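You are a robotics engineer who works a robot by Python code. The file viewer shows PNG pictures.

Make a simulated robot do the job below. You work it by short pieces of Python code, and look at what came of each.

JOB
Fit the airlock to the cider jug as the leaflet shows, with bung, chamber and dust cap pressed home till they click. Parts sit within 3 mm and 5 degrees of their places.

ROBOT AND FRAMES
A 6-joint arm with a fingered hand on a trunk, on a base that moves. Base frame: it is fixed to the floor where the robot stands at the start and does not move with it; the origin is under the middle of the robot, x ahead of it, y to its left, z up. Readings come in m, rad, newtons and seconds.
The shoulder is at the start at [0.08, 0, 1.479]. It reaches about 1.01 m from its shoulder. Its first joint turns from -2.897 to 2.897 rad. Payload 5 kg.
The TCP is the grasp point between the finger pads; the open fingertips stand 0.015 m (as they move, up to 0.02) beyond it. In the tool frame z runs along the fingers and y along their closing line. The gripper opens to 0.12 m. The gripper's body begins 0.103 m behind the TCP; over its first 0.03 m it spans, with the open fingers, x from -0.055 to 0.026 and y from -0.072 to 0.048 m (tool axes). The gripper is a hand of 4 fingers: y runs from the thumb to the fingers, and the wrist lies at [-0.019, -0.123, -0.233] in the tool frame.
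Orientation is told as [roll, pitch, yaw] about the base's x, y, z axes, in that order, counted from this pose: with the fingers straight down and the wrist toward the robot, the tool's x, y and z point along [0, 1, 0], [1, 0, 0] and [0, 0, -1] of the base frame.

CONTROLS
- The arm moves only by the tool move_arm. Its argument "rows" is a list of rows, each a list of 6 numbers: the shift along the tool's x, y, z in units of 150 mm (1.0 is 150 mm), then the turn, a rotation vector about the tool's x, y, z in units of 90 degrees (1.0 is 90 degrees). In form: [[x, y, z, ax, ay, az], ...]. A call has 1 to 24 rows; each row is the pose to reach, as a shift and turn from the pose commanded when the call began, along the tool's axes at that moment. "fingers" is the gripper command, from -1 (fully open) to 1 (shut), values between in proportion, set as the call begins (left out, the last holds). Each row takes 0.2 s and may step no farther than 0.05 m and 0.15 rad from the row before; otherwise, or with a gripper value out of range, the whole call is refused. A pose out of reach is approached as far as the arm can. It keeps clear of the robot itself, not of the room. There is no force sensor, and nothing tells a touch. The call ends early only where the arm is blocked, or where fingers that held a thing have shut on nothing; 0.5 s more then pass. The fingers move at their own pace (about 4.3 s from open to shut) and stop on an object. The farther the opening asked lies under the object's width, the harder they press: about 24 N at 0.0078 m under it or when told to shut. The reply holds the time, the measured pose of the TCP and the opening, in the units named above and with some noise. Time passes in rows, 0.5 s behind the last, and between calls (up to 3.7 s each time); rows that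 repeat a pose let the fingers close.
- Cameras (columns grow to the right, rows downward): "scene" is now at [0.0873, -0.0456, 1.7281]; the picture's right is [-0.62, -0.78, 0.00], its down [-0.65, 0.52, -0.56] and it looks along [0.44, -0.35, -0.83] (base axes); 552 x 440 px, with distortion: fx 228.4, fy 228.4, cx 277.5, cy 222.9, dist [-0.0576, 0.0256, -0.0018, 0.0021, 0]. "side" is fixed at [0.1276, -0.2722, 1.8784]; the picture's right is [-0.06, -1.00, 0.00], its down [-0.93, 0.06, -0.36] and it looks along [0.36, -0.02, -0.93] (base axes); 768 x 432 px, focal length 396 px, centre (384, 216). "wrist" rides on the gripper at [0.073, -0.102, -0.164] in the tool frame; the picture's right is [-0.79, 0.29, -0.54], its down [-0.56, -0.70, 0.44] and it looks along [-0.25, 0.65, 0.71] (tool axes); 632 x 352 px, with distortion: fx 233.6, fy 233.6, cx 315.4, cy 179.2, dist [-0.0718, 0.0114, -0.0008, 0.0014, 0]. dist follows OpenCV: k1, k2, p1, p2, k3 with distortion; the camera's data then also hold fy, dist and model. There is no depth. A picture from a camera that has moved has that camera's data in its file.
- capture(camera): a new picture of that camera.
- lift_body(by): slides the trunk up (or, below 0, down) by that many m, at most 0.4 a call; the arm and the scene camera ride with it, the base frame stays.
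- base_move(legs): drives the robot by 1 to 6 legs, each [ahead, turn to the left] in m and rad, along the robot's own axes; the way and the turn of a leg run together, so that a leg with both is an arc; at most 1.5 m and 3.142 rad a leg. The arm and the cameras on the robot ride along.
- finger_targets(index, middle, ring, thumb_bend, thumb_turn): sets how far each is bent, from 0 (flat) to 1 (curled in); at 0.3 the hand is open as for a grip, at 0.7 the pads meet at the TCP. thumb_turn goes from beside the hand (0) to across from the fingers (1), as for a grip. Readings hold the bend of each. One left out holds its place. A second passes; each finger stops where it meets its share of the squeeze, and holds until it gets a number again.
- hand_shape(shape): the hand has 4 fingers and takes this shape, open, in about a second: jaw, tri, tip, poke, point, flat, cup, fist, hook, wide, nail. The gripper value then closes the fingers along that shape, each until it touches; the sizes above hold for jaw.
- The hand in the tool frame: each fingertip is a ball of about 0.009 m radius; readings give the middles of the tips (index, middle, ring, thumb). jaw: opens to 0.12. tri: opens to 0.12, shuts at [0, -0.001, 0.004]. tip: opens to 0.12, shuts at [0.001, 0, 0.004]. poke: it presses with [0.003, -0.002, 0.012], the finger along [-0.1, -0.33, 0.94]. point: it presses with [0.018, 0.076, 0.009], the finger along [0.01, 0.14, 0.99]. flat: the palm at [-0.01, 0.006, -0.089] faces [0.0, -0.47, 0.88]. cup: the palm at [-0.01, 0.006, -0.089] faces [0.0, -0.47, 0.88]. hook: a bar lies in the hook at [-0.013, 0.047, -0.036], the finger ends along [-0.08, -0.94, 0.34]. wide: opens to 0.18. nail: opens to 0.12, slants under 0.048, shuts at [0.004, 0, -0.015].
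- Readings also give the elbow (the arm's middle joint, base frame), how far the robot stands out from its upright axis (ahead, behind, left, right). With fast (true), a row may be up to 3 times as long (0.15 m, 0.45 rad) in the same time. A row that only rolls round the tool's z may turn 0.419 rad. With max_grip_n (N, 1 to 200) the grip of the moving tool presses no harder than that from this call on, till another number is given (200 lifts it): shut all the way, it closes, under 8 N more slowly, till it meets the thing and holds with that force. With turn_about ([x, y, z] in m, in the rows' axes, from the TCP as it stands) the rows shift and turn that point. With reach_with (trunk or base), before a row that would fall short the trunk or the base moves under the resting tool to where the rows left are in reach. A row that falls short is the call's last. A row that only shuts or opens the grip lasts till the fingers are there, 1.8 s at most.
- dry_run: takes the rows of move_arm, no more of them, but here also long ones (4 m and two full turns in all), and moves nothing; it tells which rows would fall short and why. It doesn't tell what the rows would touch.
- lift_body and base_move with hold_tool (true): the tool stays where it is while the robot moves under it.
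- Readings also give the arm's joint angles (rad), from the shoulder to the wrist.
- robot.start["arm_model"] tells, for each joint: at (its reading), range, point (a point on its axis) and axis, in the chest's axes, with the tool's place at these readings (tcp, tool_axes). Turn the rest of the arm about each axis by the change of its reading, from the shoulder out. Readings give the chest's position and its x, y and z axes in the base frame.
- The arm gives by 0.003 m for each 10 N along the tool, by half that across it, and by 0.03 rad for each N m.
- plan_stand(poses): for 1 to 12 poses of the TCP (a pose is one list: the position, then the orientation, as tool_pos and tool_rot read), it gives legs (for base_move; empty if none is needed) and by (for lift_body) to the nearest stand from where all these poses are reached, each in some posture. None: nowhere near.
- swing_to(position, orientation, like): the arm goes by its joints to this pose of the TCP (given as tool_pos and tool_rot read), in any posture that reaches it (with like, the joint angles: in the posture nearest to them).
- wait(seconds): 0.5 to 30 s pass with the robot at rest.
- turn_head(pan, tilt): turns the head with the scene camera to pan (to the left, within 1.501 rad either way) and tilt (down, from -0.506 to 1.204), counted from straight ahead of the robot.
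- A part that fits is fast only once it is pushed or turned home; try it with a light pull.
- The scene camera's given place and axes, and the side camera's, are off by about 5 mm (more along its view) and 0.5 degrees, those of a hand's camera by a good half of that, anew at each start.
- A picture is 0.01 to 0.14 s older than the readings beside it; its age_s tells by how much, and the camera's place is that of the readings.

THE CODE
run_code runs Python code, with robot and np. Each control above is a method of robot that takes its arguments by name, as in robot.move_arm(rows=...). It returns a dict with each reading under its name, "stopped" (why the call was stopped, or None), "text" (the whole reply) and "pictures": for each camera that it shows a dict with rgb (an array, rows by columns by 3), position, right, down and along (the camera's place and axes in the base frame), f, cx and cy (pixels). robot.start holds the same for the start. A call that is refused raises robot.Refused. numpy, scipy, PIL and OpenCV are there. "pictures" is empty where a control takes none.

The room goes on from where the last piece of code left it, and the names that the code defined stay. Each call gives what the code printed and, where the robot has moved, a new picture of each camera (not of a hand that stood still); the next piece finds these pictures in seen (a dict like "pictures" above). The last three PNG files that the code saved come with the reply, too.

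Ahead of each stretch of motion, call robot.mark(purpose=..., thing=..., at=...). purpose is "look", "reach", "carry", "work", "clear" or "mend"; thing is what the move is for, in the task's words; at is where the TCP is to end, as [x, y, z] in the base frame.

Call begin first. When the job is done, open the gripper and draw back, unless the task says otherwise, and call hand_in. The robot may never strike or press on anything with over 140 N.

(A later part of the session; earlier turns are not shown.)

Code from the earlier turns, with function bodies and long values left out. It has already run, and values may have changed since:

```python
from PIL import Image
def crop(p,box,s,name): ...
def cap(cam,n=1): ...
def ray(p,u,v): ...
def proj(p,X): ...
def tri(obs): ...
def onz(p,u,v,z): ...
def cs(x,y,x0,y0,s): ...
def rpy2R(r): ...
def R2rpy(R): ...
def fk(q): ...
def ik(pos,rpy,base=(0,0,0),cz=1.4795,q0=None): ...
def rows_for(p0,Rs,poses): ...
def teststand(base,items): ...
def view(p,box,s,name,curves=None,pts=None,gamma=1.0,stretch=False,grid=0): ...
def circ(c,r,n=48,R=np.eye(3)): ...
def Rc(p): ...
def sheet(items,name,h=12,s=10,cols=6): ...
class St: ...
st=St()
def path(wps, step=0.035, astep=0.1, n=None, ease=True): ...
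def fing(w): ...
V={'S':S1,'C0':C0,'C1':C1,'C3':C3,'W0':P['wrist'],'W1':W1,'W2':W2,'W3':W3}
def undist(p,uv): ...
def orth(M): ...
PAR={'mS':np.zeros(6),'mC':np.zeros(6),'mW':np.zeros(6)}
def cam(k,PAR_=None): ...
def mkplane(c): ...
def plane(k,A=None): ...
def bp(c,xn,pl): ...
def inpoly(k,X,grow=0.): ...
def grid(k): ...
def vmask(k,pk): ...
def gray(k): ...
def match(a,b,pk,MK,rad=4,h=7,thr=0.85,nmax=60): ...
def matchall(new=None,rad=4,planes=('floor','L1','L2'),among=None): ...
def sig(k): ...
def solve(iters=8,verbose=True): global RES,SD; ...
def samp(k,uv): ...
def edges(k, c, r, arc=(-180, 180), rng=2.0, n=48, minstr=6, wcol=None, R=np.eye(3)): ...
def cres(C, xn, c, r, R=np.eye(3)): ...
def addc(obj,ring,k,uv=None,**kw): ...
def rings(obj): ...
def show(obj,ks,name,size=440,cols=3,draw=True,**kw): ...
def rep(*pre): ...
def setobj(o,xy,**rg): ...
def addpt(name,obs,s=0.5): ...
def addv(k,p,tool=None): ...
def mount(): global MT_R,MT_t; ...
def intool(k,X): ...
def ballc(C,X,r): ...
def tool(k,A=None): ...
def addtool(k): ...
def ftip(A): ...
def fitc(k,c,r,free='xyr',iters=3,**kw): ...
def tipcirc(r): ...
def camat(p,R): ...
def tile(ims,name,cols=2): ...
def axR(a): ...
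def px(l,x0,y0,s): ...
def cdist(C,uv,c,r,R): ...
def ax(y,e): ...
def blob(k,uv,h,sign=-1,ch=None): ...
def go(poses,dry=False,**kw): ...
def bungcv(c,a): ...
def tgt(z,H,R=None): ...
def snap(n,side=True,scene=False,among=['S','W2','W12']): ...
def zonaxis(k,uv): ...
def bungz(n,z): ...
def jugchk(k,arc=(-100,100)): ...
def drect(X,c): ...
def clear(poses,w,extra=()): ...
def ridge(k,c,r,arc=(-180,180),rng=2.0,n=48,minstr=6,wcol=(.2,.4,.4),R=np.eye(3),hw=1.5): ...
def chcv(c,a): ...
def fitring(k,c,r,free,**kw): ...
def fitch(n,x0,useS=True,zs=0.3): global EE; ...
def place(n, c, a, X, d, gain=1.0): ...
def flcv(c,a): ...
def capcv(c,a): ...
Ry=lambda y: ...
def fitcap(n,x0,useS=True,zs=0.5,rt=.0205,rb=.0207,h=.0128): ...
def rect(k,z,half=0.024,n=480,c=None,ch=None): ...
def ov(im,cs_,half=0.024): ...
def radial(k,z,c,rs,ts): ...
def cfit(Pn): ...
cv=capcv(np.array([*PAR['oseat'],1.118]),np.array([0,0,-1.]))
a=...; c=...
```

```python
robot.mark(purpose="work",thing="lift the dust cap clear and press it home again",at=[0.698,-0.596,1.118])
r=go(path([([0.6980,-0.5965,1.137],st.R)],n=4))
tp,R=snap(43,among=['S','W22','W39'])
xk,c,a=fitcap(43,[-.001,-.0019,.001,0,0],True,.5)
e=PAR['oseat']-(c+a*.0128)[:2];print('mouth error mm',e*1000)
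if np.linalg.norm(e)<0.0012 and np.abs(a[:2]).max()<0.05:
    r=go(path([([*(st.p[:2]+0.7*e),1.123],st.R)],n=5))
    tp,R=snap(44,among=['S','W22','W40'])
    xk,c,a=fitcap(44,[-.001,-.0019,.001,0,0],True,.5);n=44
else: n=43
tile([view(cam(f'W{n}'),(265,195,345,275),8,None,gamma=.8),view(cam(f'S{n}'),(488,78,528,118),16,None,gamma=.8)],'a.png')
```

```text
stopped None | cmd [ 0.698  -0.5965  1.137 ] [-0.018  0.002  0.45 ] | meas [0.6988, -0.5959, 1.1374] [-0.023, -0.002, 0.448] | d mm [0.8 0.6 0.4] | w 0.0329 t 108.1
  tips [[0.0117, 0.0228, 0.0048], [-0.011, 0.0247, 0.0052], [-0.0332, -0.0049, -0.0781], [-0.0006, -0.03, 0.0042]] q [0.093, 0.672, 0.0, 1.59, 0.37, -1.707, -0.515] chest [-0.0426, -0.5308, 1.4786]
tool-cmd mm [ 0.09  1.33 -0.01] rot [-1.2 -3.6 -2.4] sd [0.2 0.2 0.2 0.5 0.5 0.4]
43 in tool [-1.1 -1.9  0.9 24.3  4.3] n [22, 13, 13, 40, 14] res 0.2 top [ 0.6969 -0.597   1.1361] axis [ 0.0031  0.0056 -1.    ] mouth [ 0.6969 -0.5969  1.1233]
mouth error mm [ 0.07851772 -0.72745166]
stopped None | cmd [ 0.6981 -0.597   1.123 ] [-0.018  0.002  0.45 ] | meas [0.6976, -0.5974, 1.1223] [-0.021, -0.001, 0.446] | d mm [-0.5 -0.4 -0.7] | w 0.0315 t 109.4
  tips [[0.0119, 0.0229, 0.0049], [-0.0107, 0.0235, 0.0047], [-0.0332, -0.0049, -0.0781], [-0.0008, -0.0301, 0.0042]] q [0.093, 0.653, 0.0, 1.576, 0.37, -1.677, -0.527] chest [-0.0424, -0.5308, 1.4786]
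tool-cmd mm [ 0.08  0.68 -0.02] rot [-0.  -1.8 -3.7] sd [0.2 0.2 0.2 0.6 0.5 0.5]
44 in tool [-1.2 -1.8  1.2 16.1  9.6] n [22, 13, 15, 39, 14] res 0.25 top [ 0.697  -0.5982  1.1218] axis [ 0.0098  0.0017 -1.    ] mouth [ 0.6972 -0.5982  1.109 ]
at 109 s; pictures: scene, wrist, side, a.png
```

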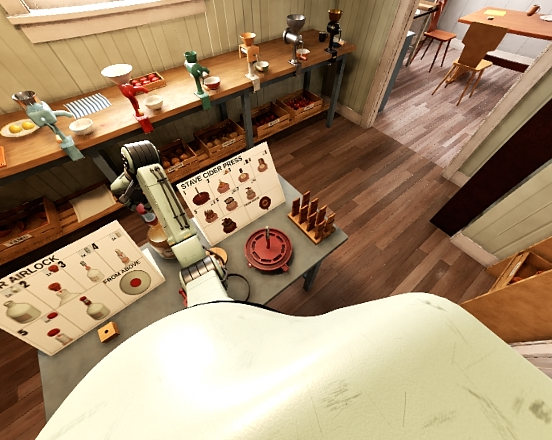

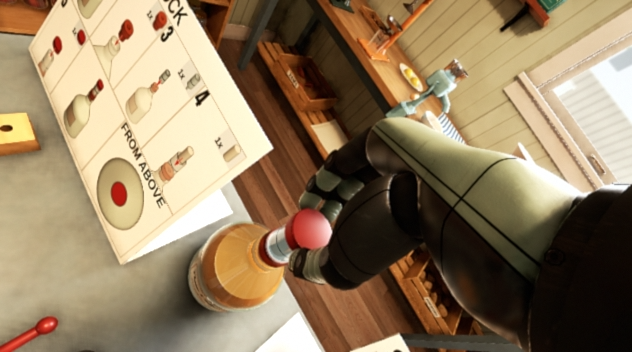

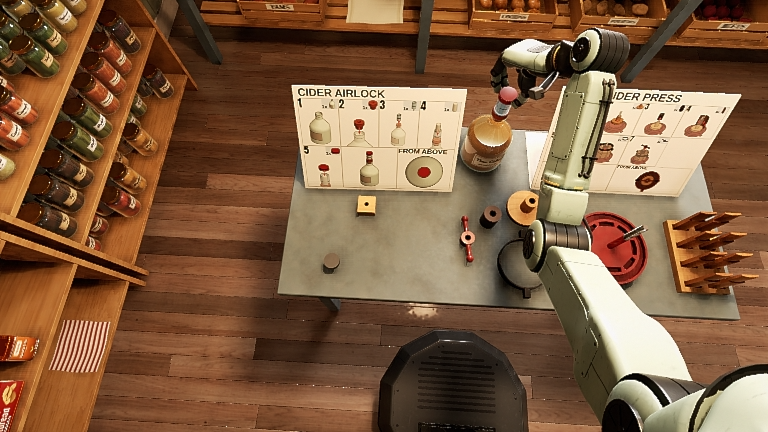

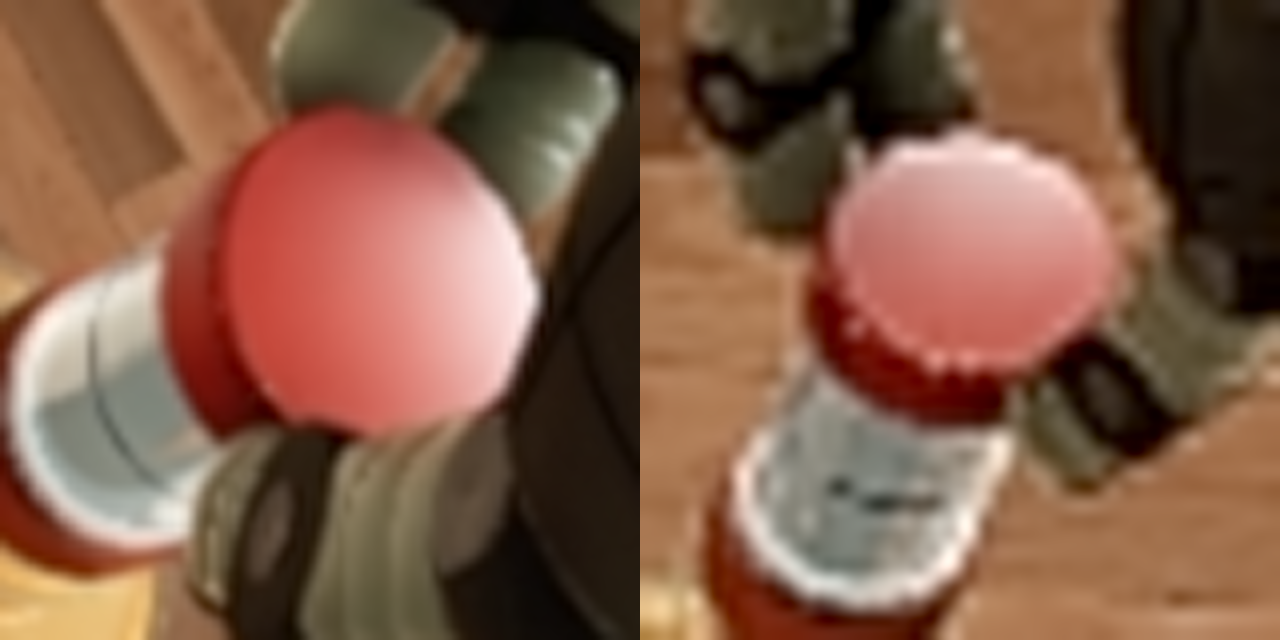

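```python
robot.mark(purpose="work",thing="press the dust cap home",at=[0.698,-0.596,1.117])
r=go(path([([0.6979,-0.5965,1.1075],st.R)],n=8),fingers=1,max_grip_n=20)
tp,R=snap(45,scene=True,among=['S','W22','W40','W41'])
xk,c,a=fitcap(45,[-.0009,-.0018,-.001,0,0],True,2)
print(zonaxis('W45',proj(cam('W45'),c)[0]),zonaxis('S45',proj(cam('S45'),c)[0]))
tile([view(cam(k),(492,82,522,112),16,None,gamma=.8,curves=cv) for k in ('S41','S45')]+[view(cam(k),(280,200,340,260),8,None,gamma=.8,curves=cv) for k in ('W41','W45')],'b.png')
```

```text
stopped None | cmd [ 0.6979 -0.5965  1.1075] [-0.018  0.002  0.45 ] | meas [0.6974, -0.5957, 1.117] [-0.024, -0.01, 0.447] | d mm [-0.5  0.8  9.5] | w 0.0308 t 111.3
  tips [[0.012, 0.0206, 0.0045], [-0.0115, 0.0231, 0.0039], [-0.0332, -0.0049, -0.0781], [-0.0012, -0.0282, 0.004]] q [0.093, 0.641, 0.0, 1.571, 0.37, -1.651, -0.536] chest [-0.0458, -0.531, 1.4789]
tool-cmd mm [0.42 0.78 9.41] rot [ -1.4 -13.   -3.6] sd [0.2 0.2 0.2 0.5 0.5 0.4]
45 in tool [-1.2 -2.3 -1.6  7.1  1. ] n [22, 13, 15, 40, 14] res 0.26 top [ 0.6967 -0.5977  1.1185] axis [ 0.0171 -0.0115 -0.9998] mouth [ 0.6969 -0.5979  1.1057]
(np.float64(1.1182), -0.2) (np.float64(1.1183), -0.2)
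at 111 s; pictures: scene, wrist, side, b.png
```

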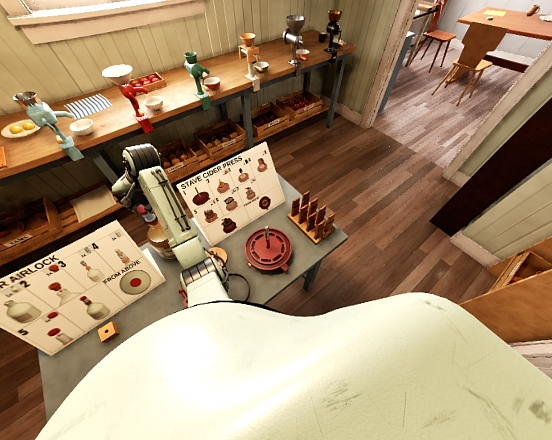

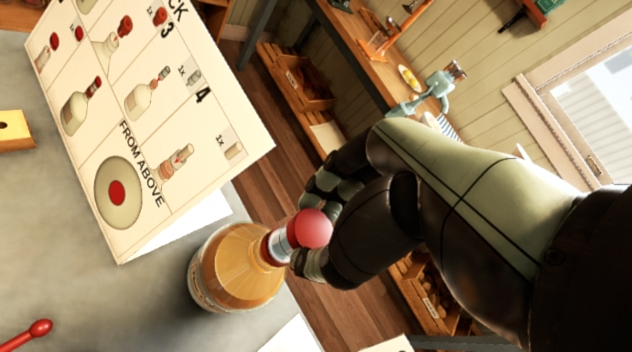

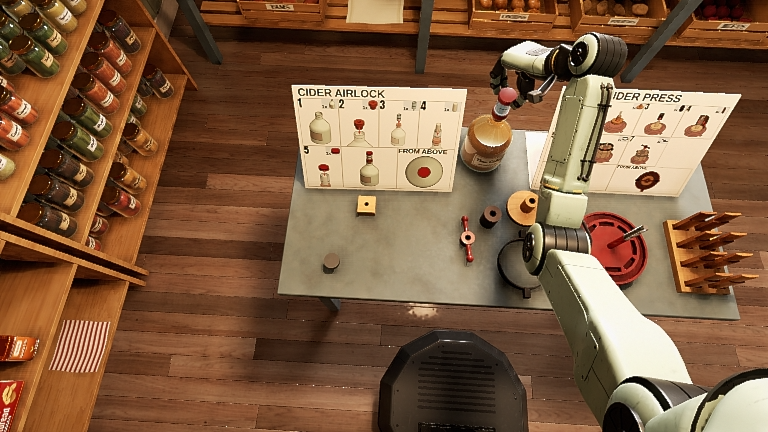

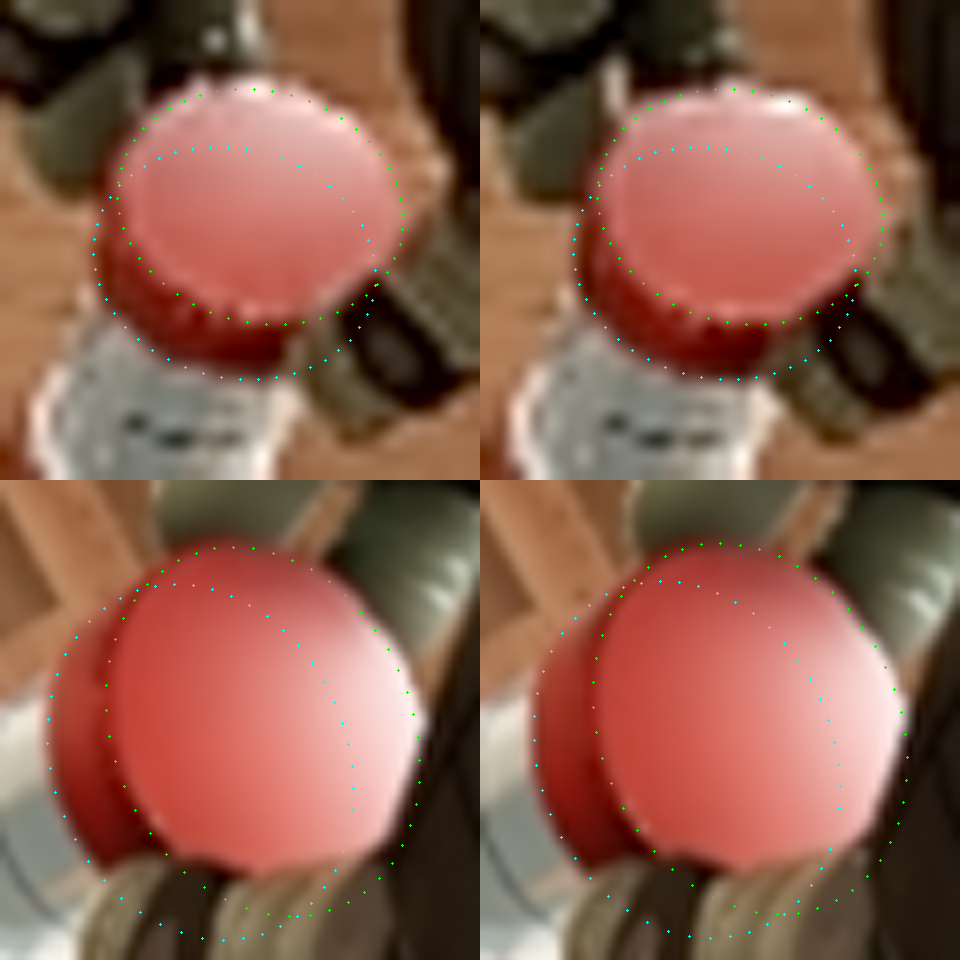

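```python
robot.mark(purpose="work",thing="light pull on the dust cap",at=[0.698,-0.596,1.12])
r=go(path([([0.6980,-0.5966,1.1204],st.R)],n=5),fingers=1,max_grip_n=6)
tp,R=snap(46,scene=True,among=['S','W22','W40','W41'])
xk,c,a=fitcap(46,[-.0009,-.0018,.0005,0,0],True,2)
print(zonaxis('W46',proj(cam('W46'),c)[0]),zonaxis('S46',proj(cam('S46'),c)[0]))
tile([view(cam(k),(492,82,522,112),16,None,gamma=.8,curves=cv) for k in ('S45','S46')]+[view(cam(k),(280,200,340,260),8,None,gamma=.8,curves=cv) for k in ('W45','W46')],'a.png')
```

```text
stopped None | cmd [ 0.698  -0.5966  1.1204] [-0.018  0.002  0.45 ] | meas [0.698, -0.5961, 1.1188] [-0.018, -0.001, 0.448] | d mm [ 0.   0.5 -1.6] | w 0.0316 t 112.8
  tips [[0.0115, 0.0226, 0.0052], [-0.0104, 0.0243, 0.0052], [-0.0332, -0.0049, -0.0781], [-0.0004, -0.03, 0.0035]] q [0.093, 0.646, 0.0, 1.574, 0.37, -1.669, -0.531] chest [-0.0422, -0.5297, 1.4791]
tool-cmd mm [ 0.44  0.61 -1.67] rot [-0.2 -3.2 -2.4] sd [0.2 0.2 0.2 0.5 0.5 0.4]
46 in tool [-0.5 -2.5 -0.2 -3.6  8.2] n [22, 13, 14, 40, 14] res 0.18 top [ 0.6964 -0.5975  1.1189] axis [ 0.0184 -0.0169 -0.9997] mouth [ 0.6967 -0.5977  1.1061]
(np.float64(1.1182), -0.0) (np.float64(1.1183), -0.2)
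at 113 s; pictures: scene, wrist, side, a.png
```

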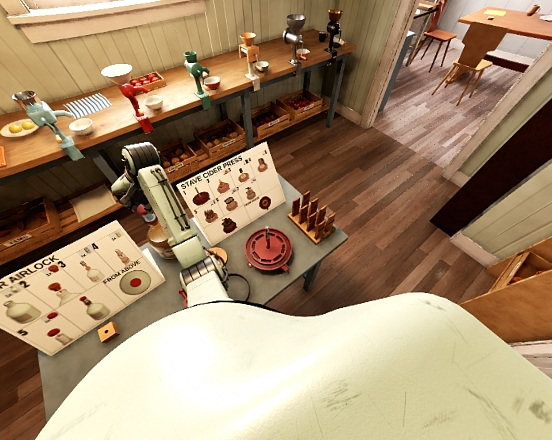

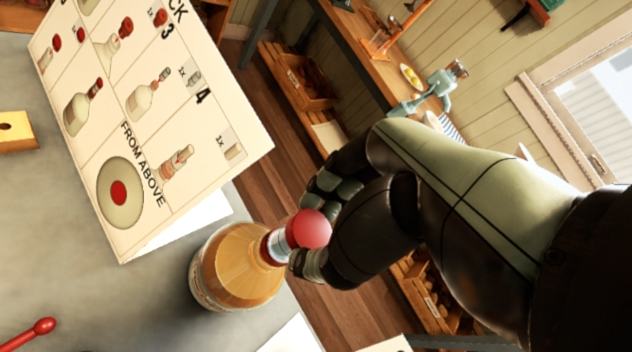

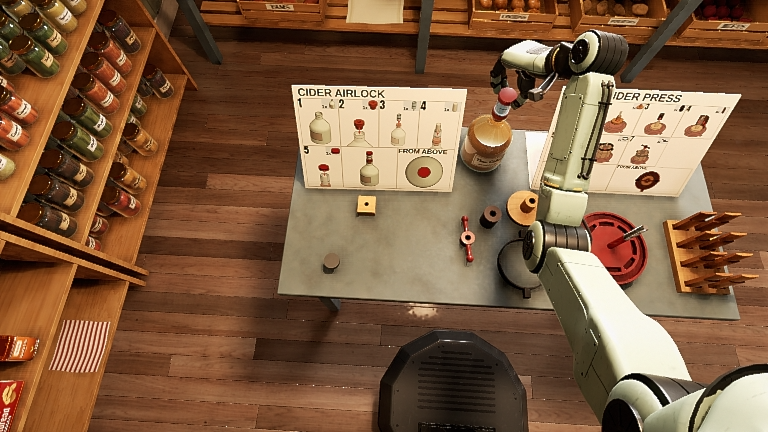

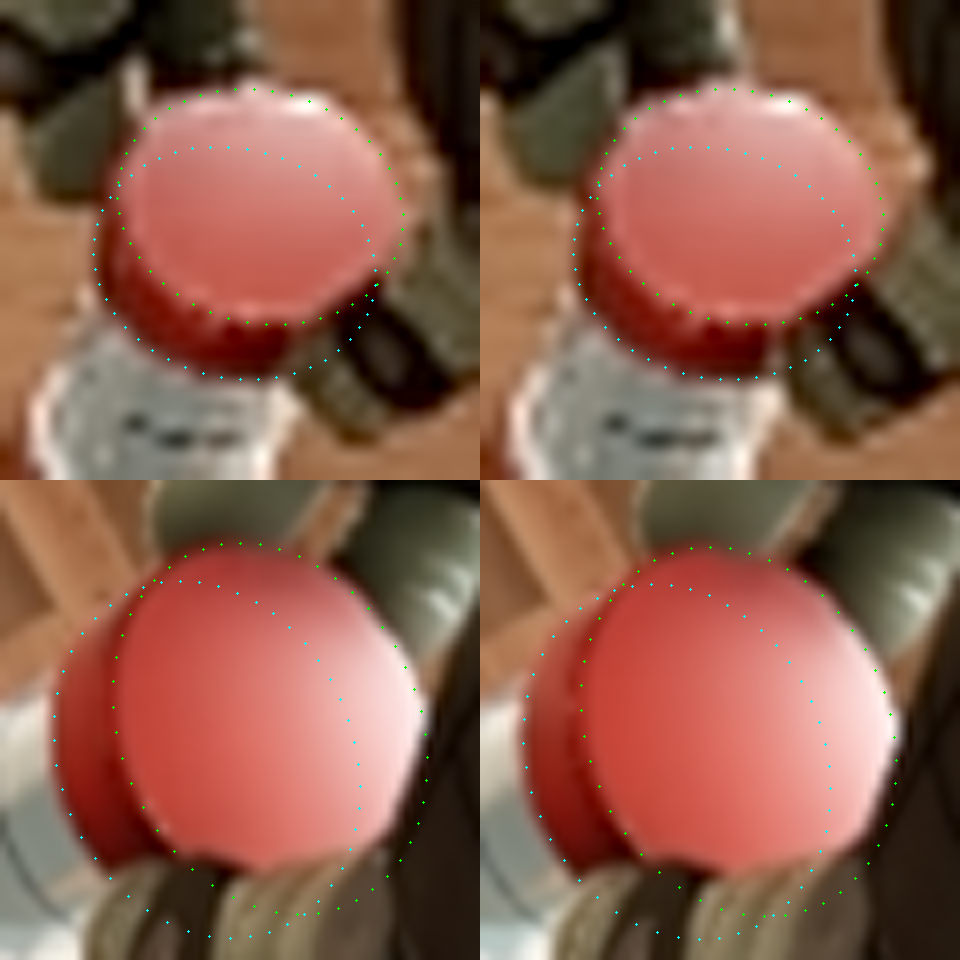

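```python
pp=path([([0.694,-0.598,1.155],st.R),([0.66,-0.62,1.175],.3),([0.60,-0.66,1.178],.1)],step=0.026)
t=go(pp,dry=True);print(len(pp),clear(pp,.10),t,[q.round(3) for q,_ in pp])
if t.startswith('every'):
    robot.mark(purpose="clear",thing="dust cap and the finished airlock",at=[0.60,-0.66,1.178])
    r=go([(st.p,st.R)],fingers=fing(0.056))
    r=go(pp,fingers=-1)
    tp,R=snap(47,scene=True,among=['S','W2','W12','W21'])
    J=PAR['oseat']
    cv=capcv(np.array([*J,1.1183]),np.array([0,0,-1.]))+[circ([*J,1.0857],.0181),circ([*J,1.059],.0203),circ([*J,PAR['ojug_cider'][0]],.048)]
    m=proj(cam('W47'),[*J,1.06])[0].astype(int)
    tile([view(cam('W47'),(m[0]-55,m[1]-55,m[0]+55,m[1]+55),6,None,curves=c_) for c_ in (None,cv)]+[view(cam('S47'),(450,80,550,180),6,None),view(cam('S47'),(480,80,530,130),13,None,curves=cv)],'b.png')
    dimg=np.abs(V['S47']['rgbf']-V['S']['rgbf']).mean(2)
    Image.fromarray(np.clip(dimg*4,0,255).astype(np.uint8)).resize((1536,864)).save('c.png')
```

```text
7 (np.float64(0.049), 0) every row is in reach
fingertips at the last pose, as now bent (base frame): [[0.622, -0.647, 1.173], [0.625, -0.668, 1.173], [0.598, -0.693, 1.256], [0.57, -0.663, 1.174]] [array([ 0.697, -0.597,  1.138]), array([ 0.694, -0.598,  1.156]), array([ 0.676, -0.61 ,  1.17 ]), array([ 0.652, -0.625,  1.176]), array([ 0.631, -0.639,  1.177]), array([ 0.613, -0.651,  1.178]), array([ 0.6  , -0.66 ,  1.178])]
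stopped None | cmd [ 0.698  -0.5966  1.1204] [-0.018  0.002  0.45 ] | meas [0.6989, -0.5951, 1.12] [-0.018, 0.001, 0.448] | d mm [ 0.9  1.5 -0.4] | w 0.0562 t 114.3
  tips [[0.0107, 0.0357, 0.0049], [-0.0108, 0.0371, 0.0039], [-0.0332, -0.0076, -0.0657], [-0.0004, -0.0389, 0.0035]] q [0.093, 0.648, 0.0, 1.576, 0.368, -1.672, -0.527] chest [-0.043, -0.5319, 1.4786]
stopped None | cmd [ 0.6   -0.66   1.178] [0.  0.  0.1] | meas [0.6015, -0.66, 1.1773] [0.0, -0.006, 0.103] | d mm [ 1.5  0.  -0.7] | w 0.1182 t 116.2
  tips [[0.012, 0.0683, 0.0039], [-0.0111, 0.0694, 0.0043], [-0.0332, -0.0076, -0.0657], [-0.0005, -0.0706, 0.0017]] q [0.208, 0.545, 0.0, 2.0, 0.276, -1.927, -0.255] chest [-0.0431, -0.5318, 1.4786]
tool-cmd mm [0.22 1.14 0.5 ] rot [ 0.9 -5.7  1.3] sd [0.2 0.3 0.2 0.6 0.5 0.4]
at 116 s; pictures: scene, wrist, side, b.png, c.png
```

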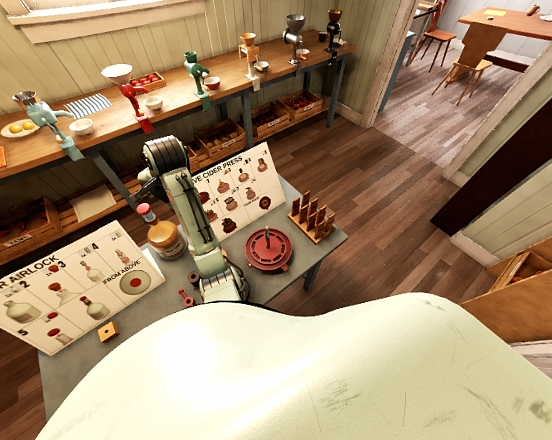

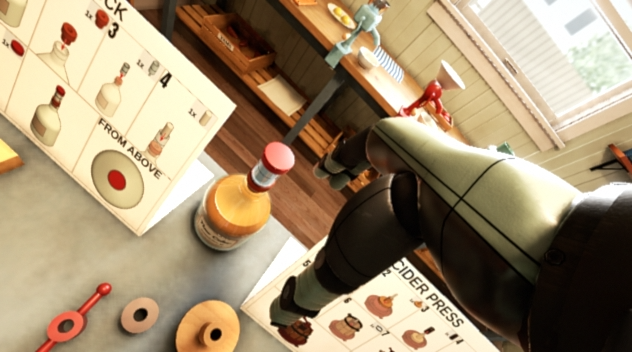

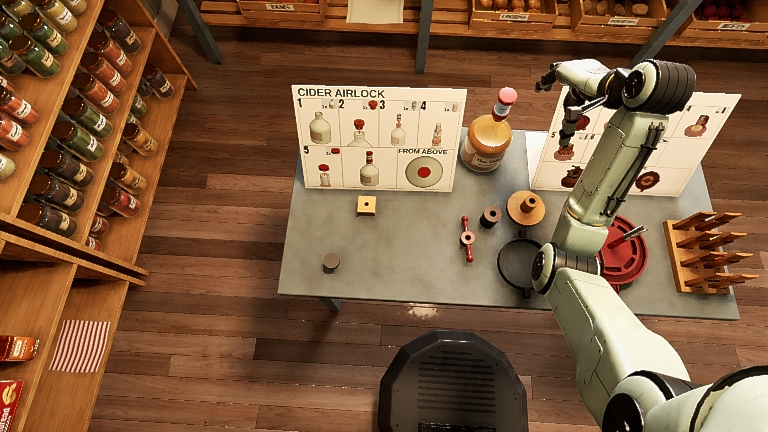

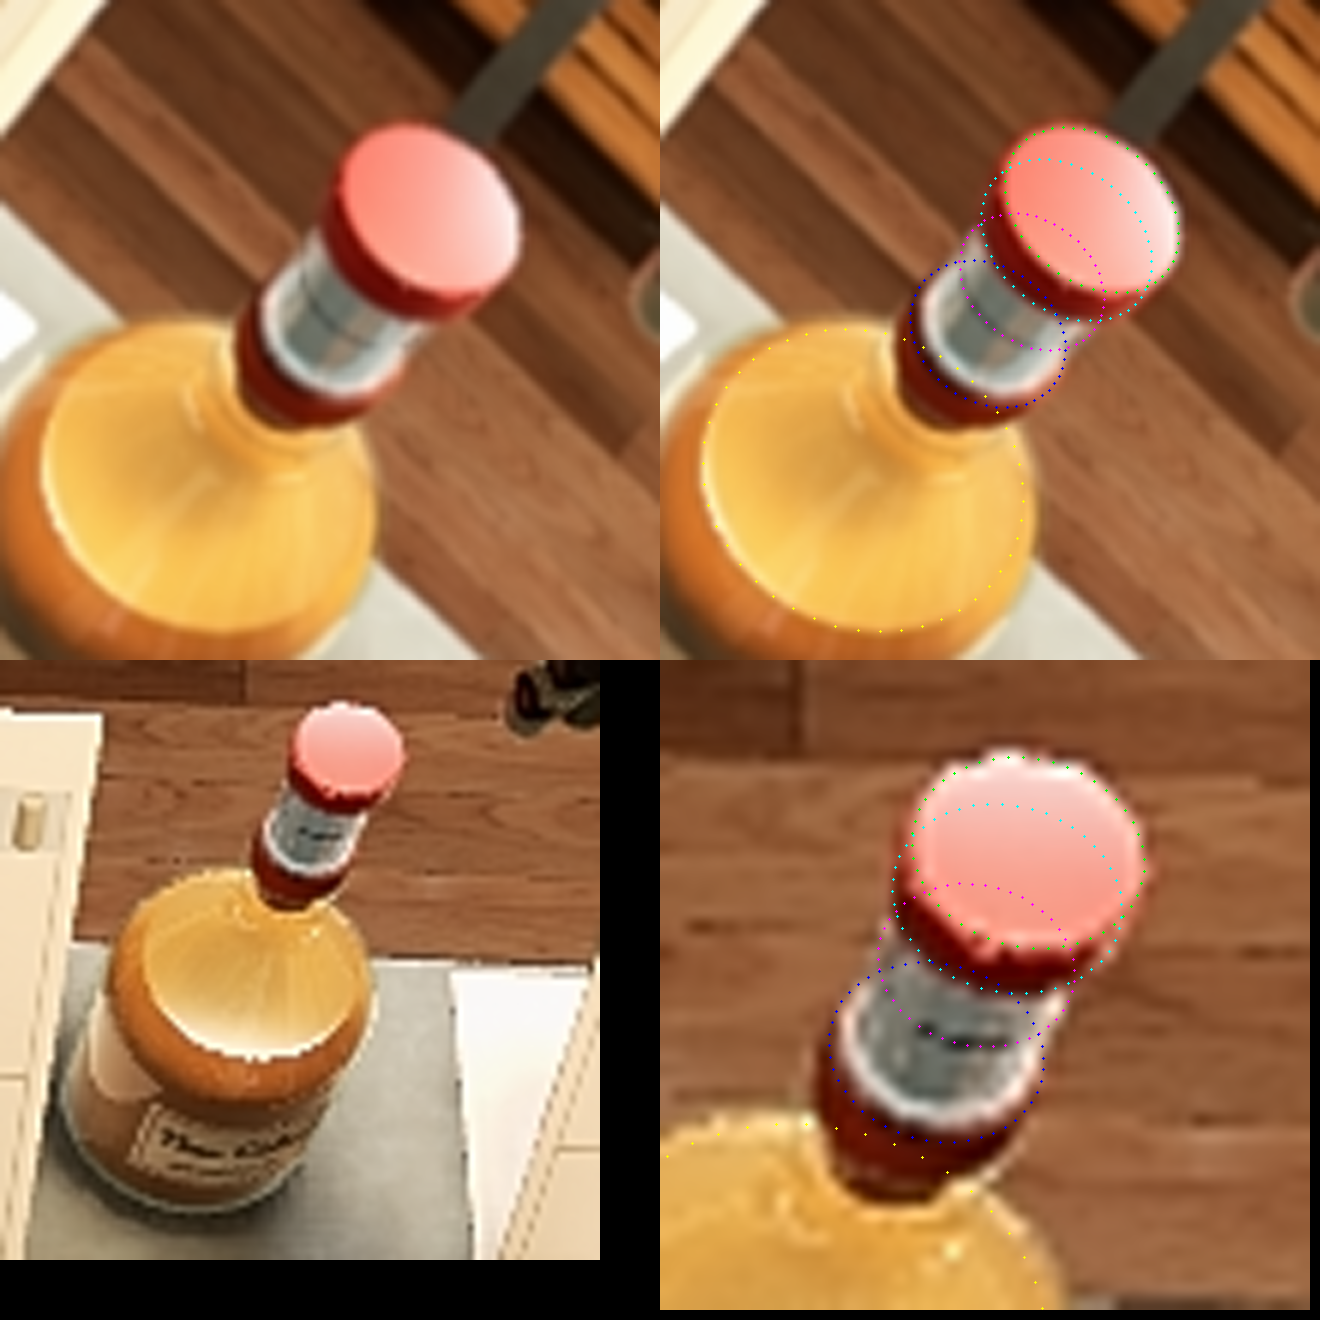

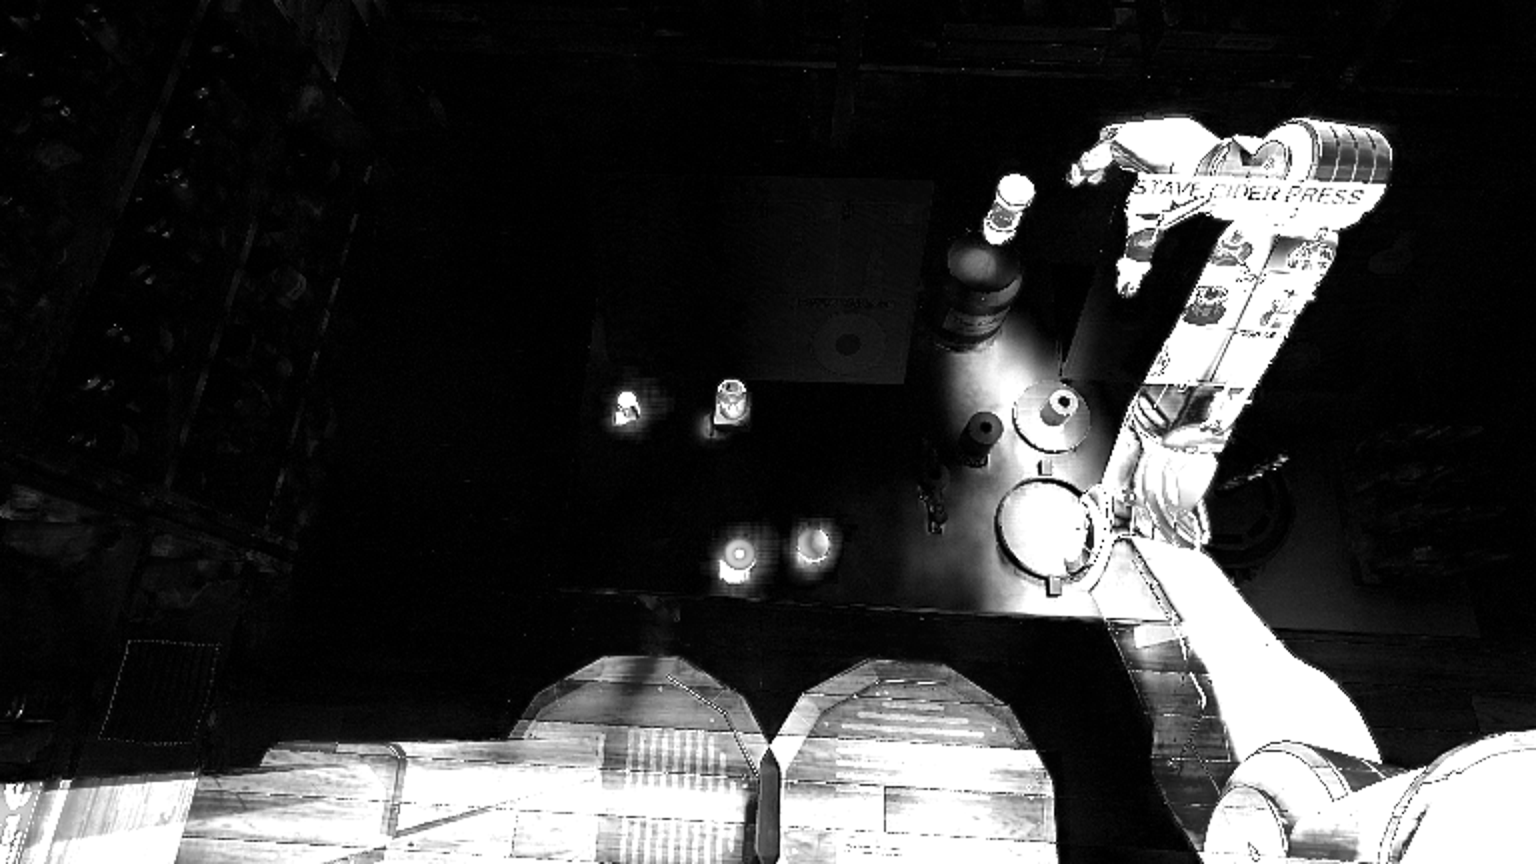

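Request:
hand_in()

```text
Handed in.
```

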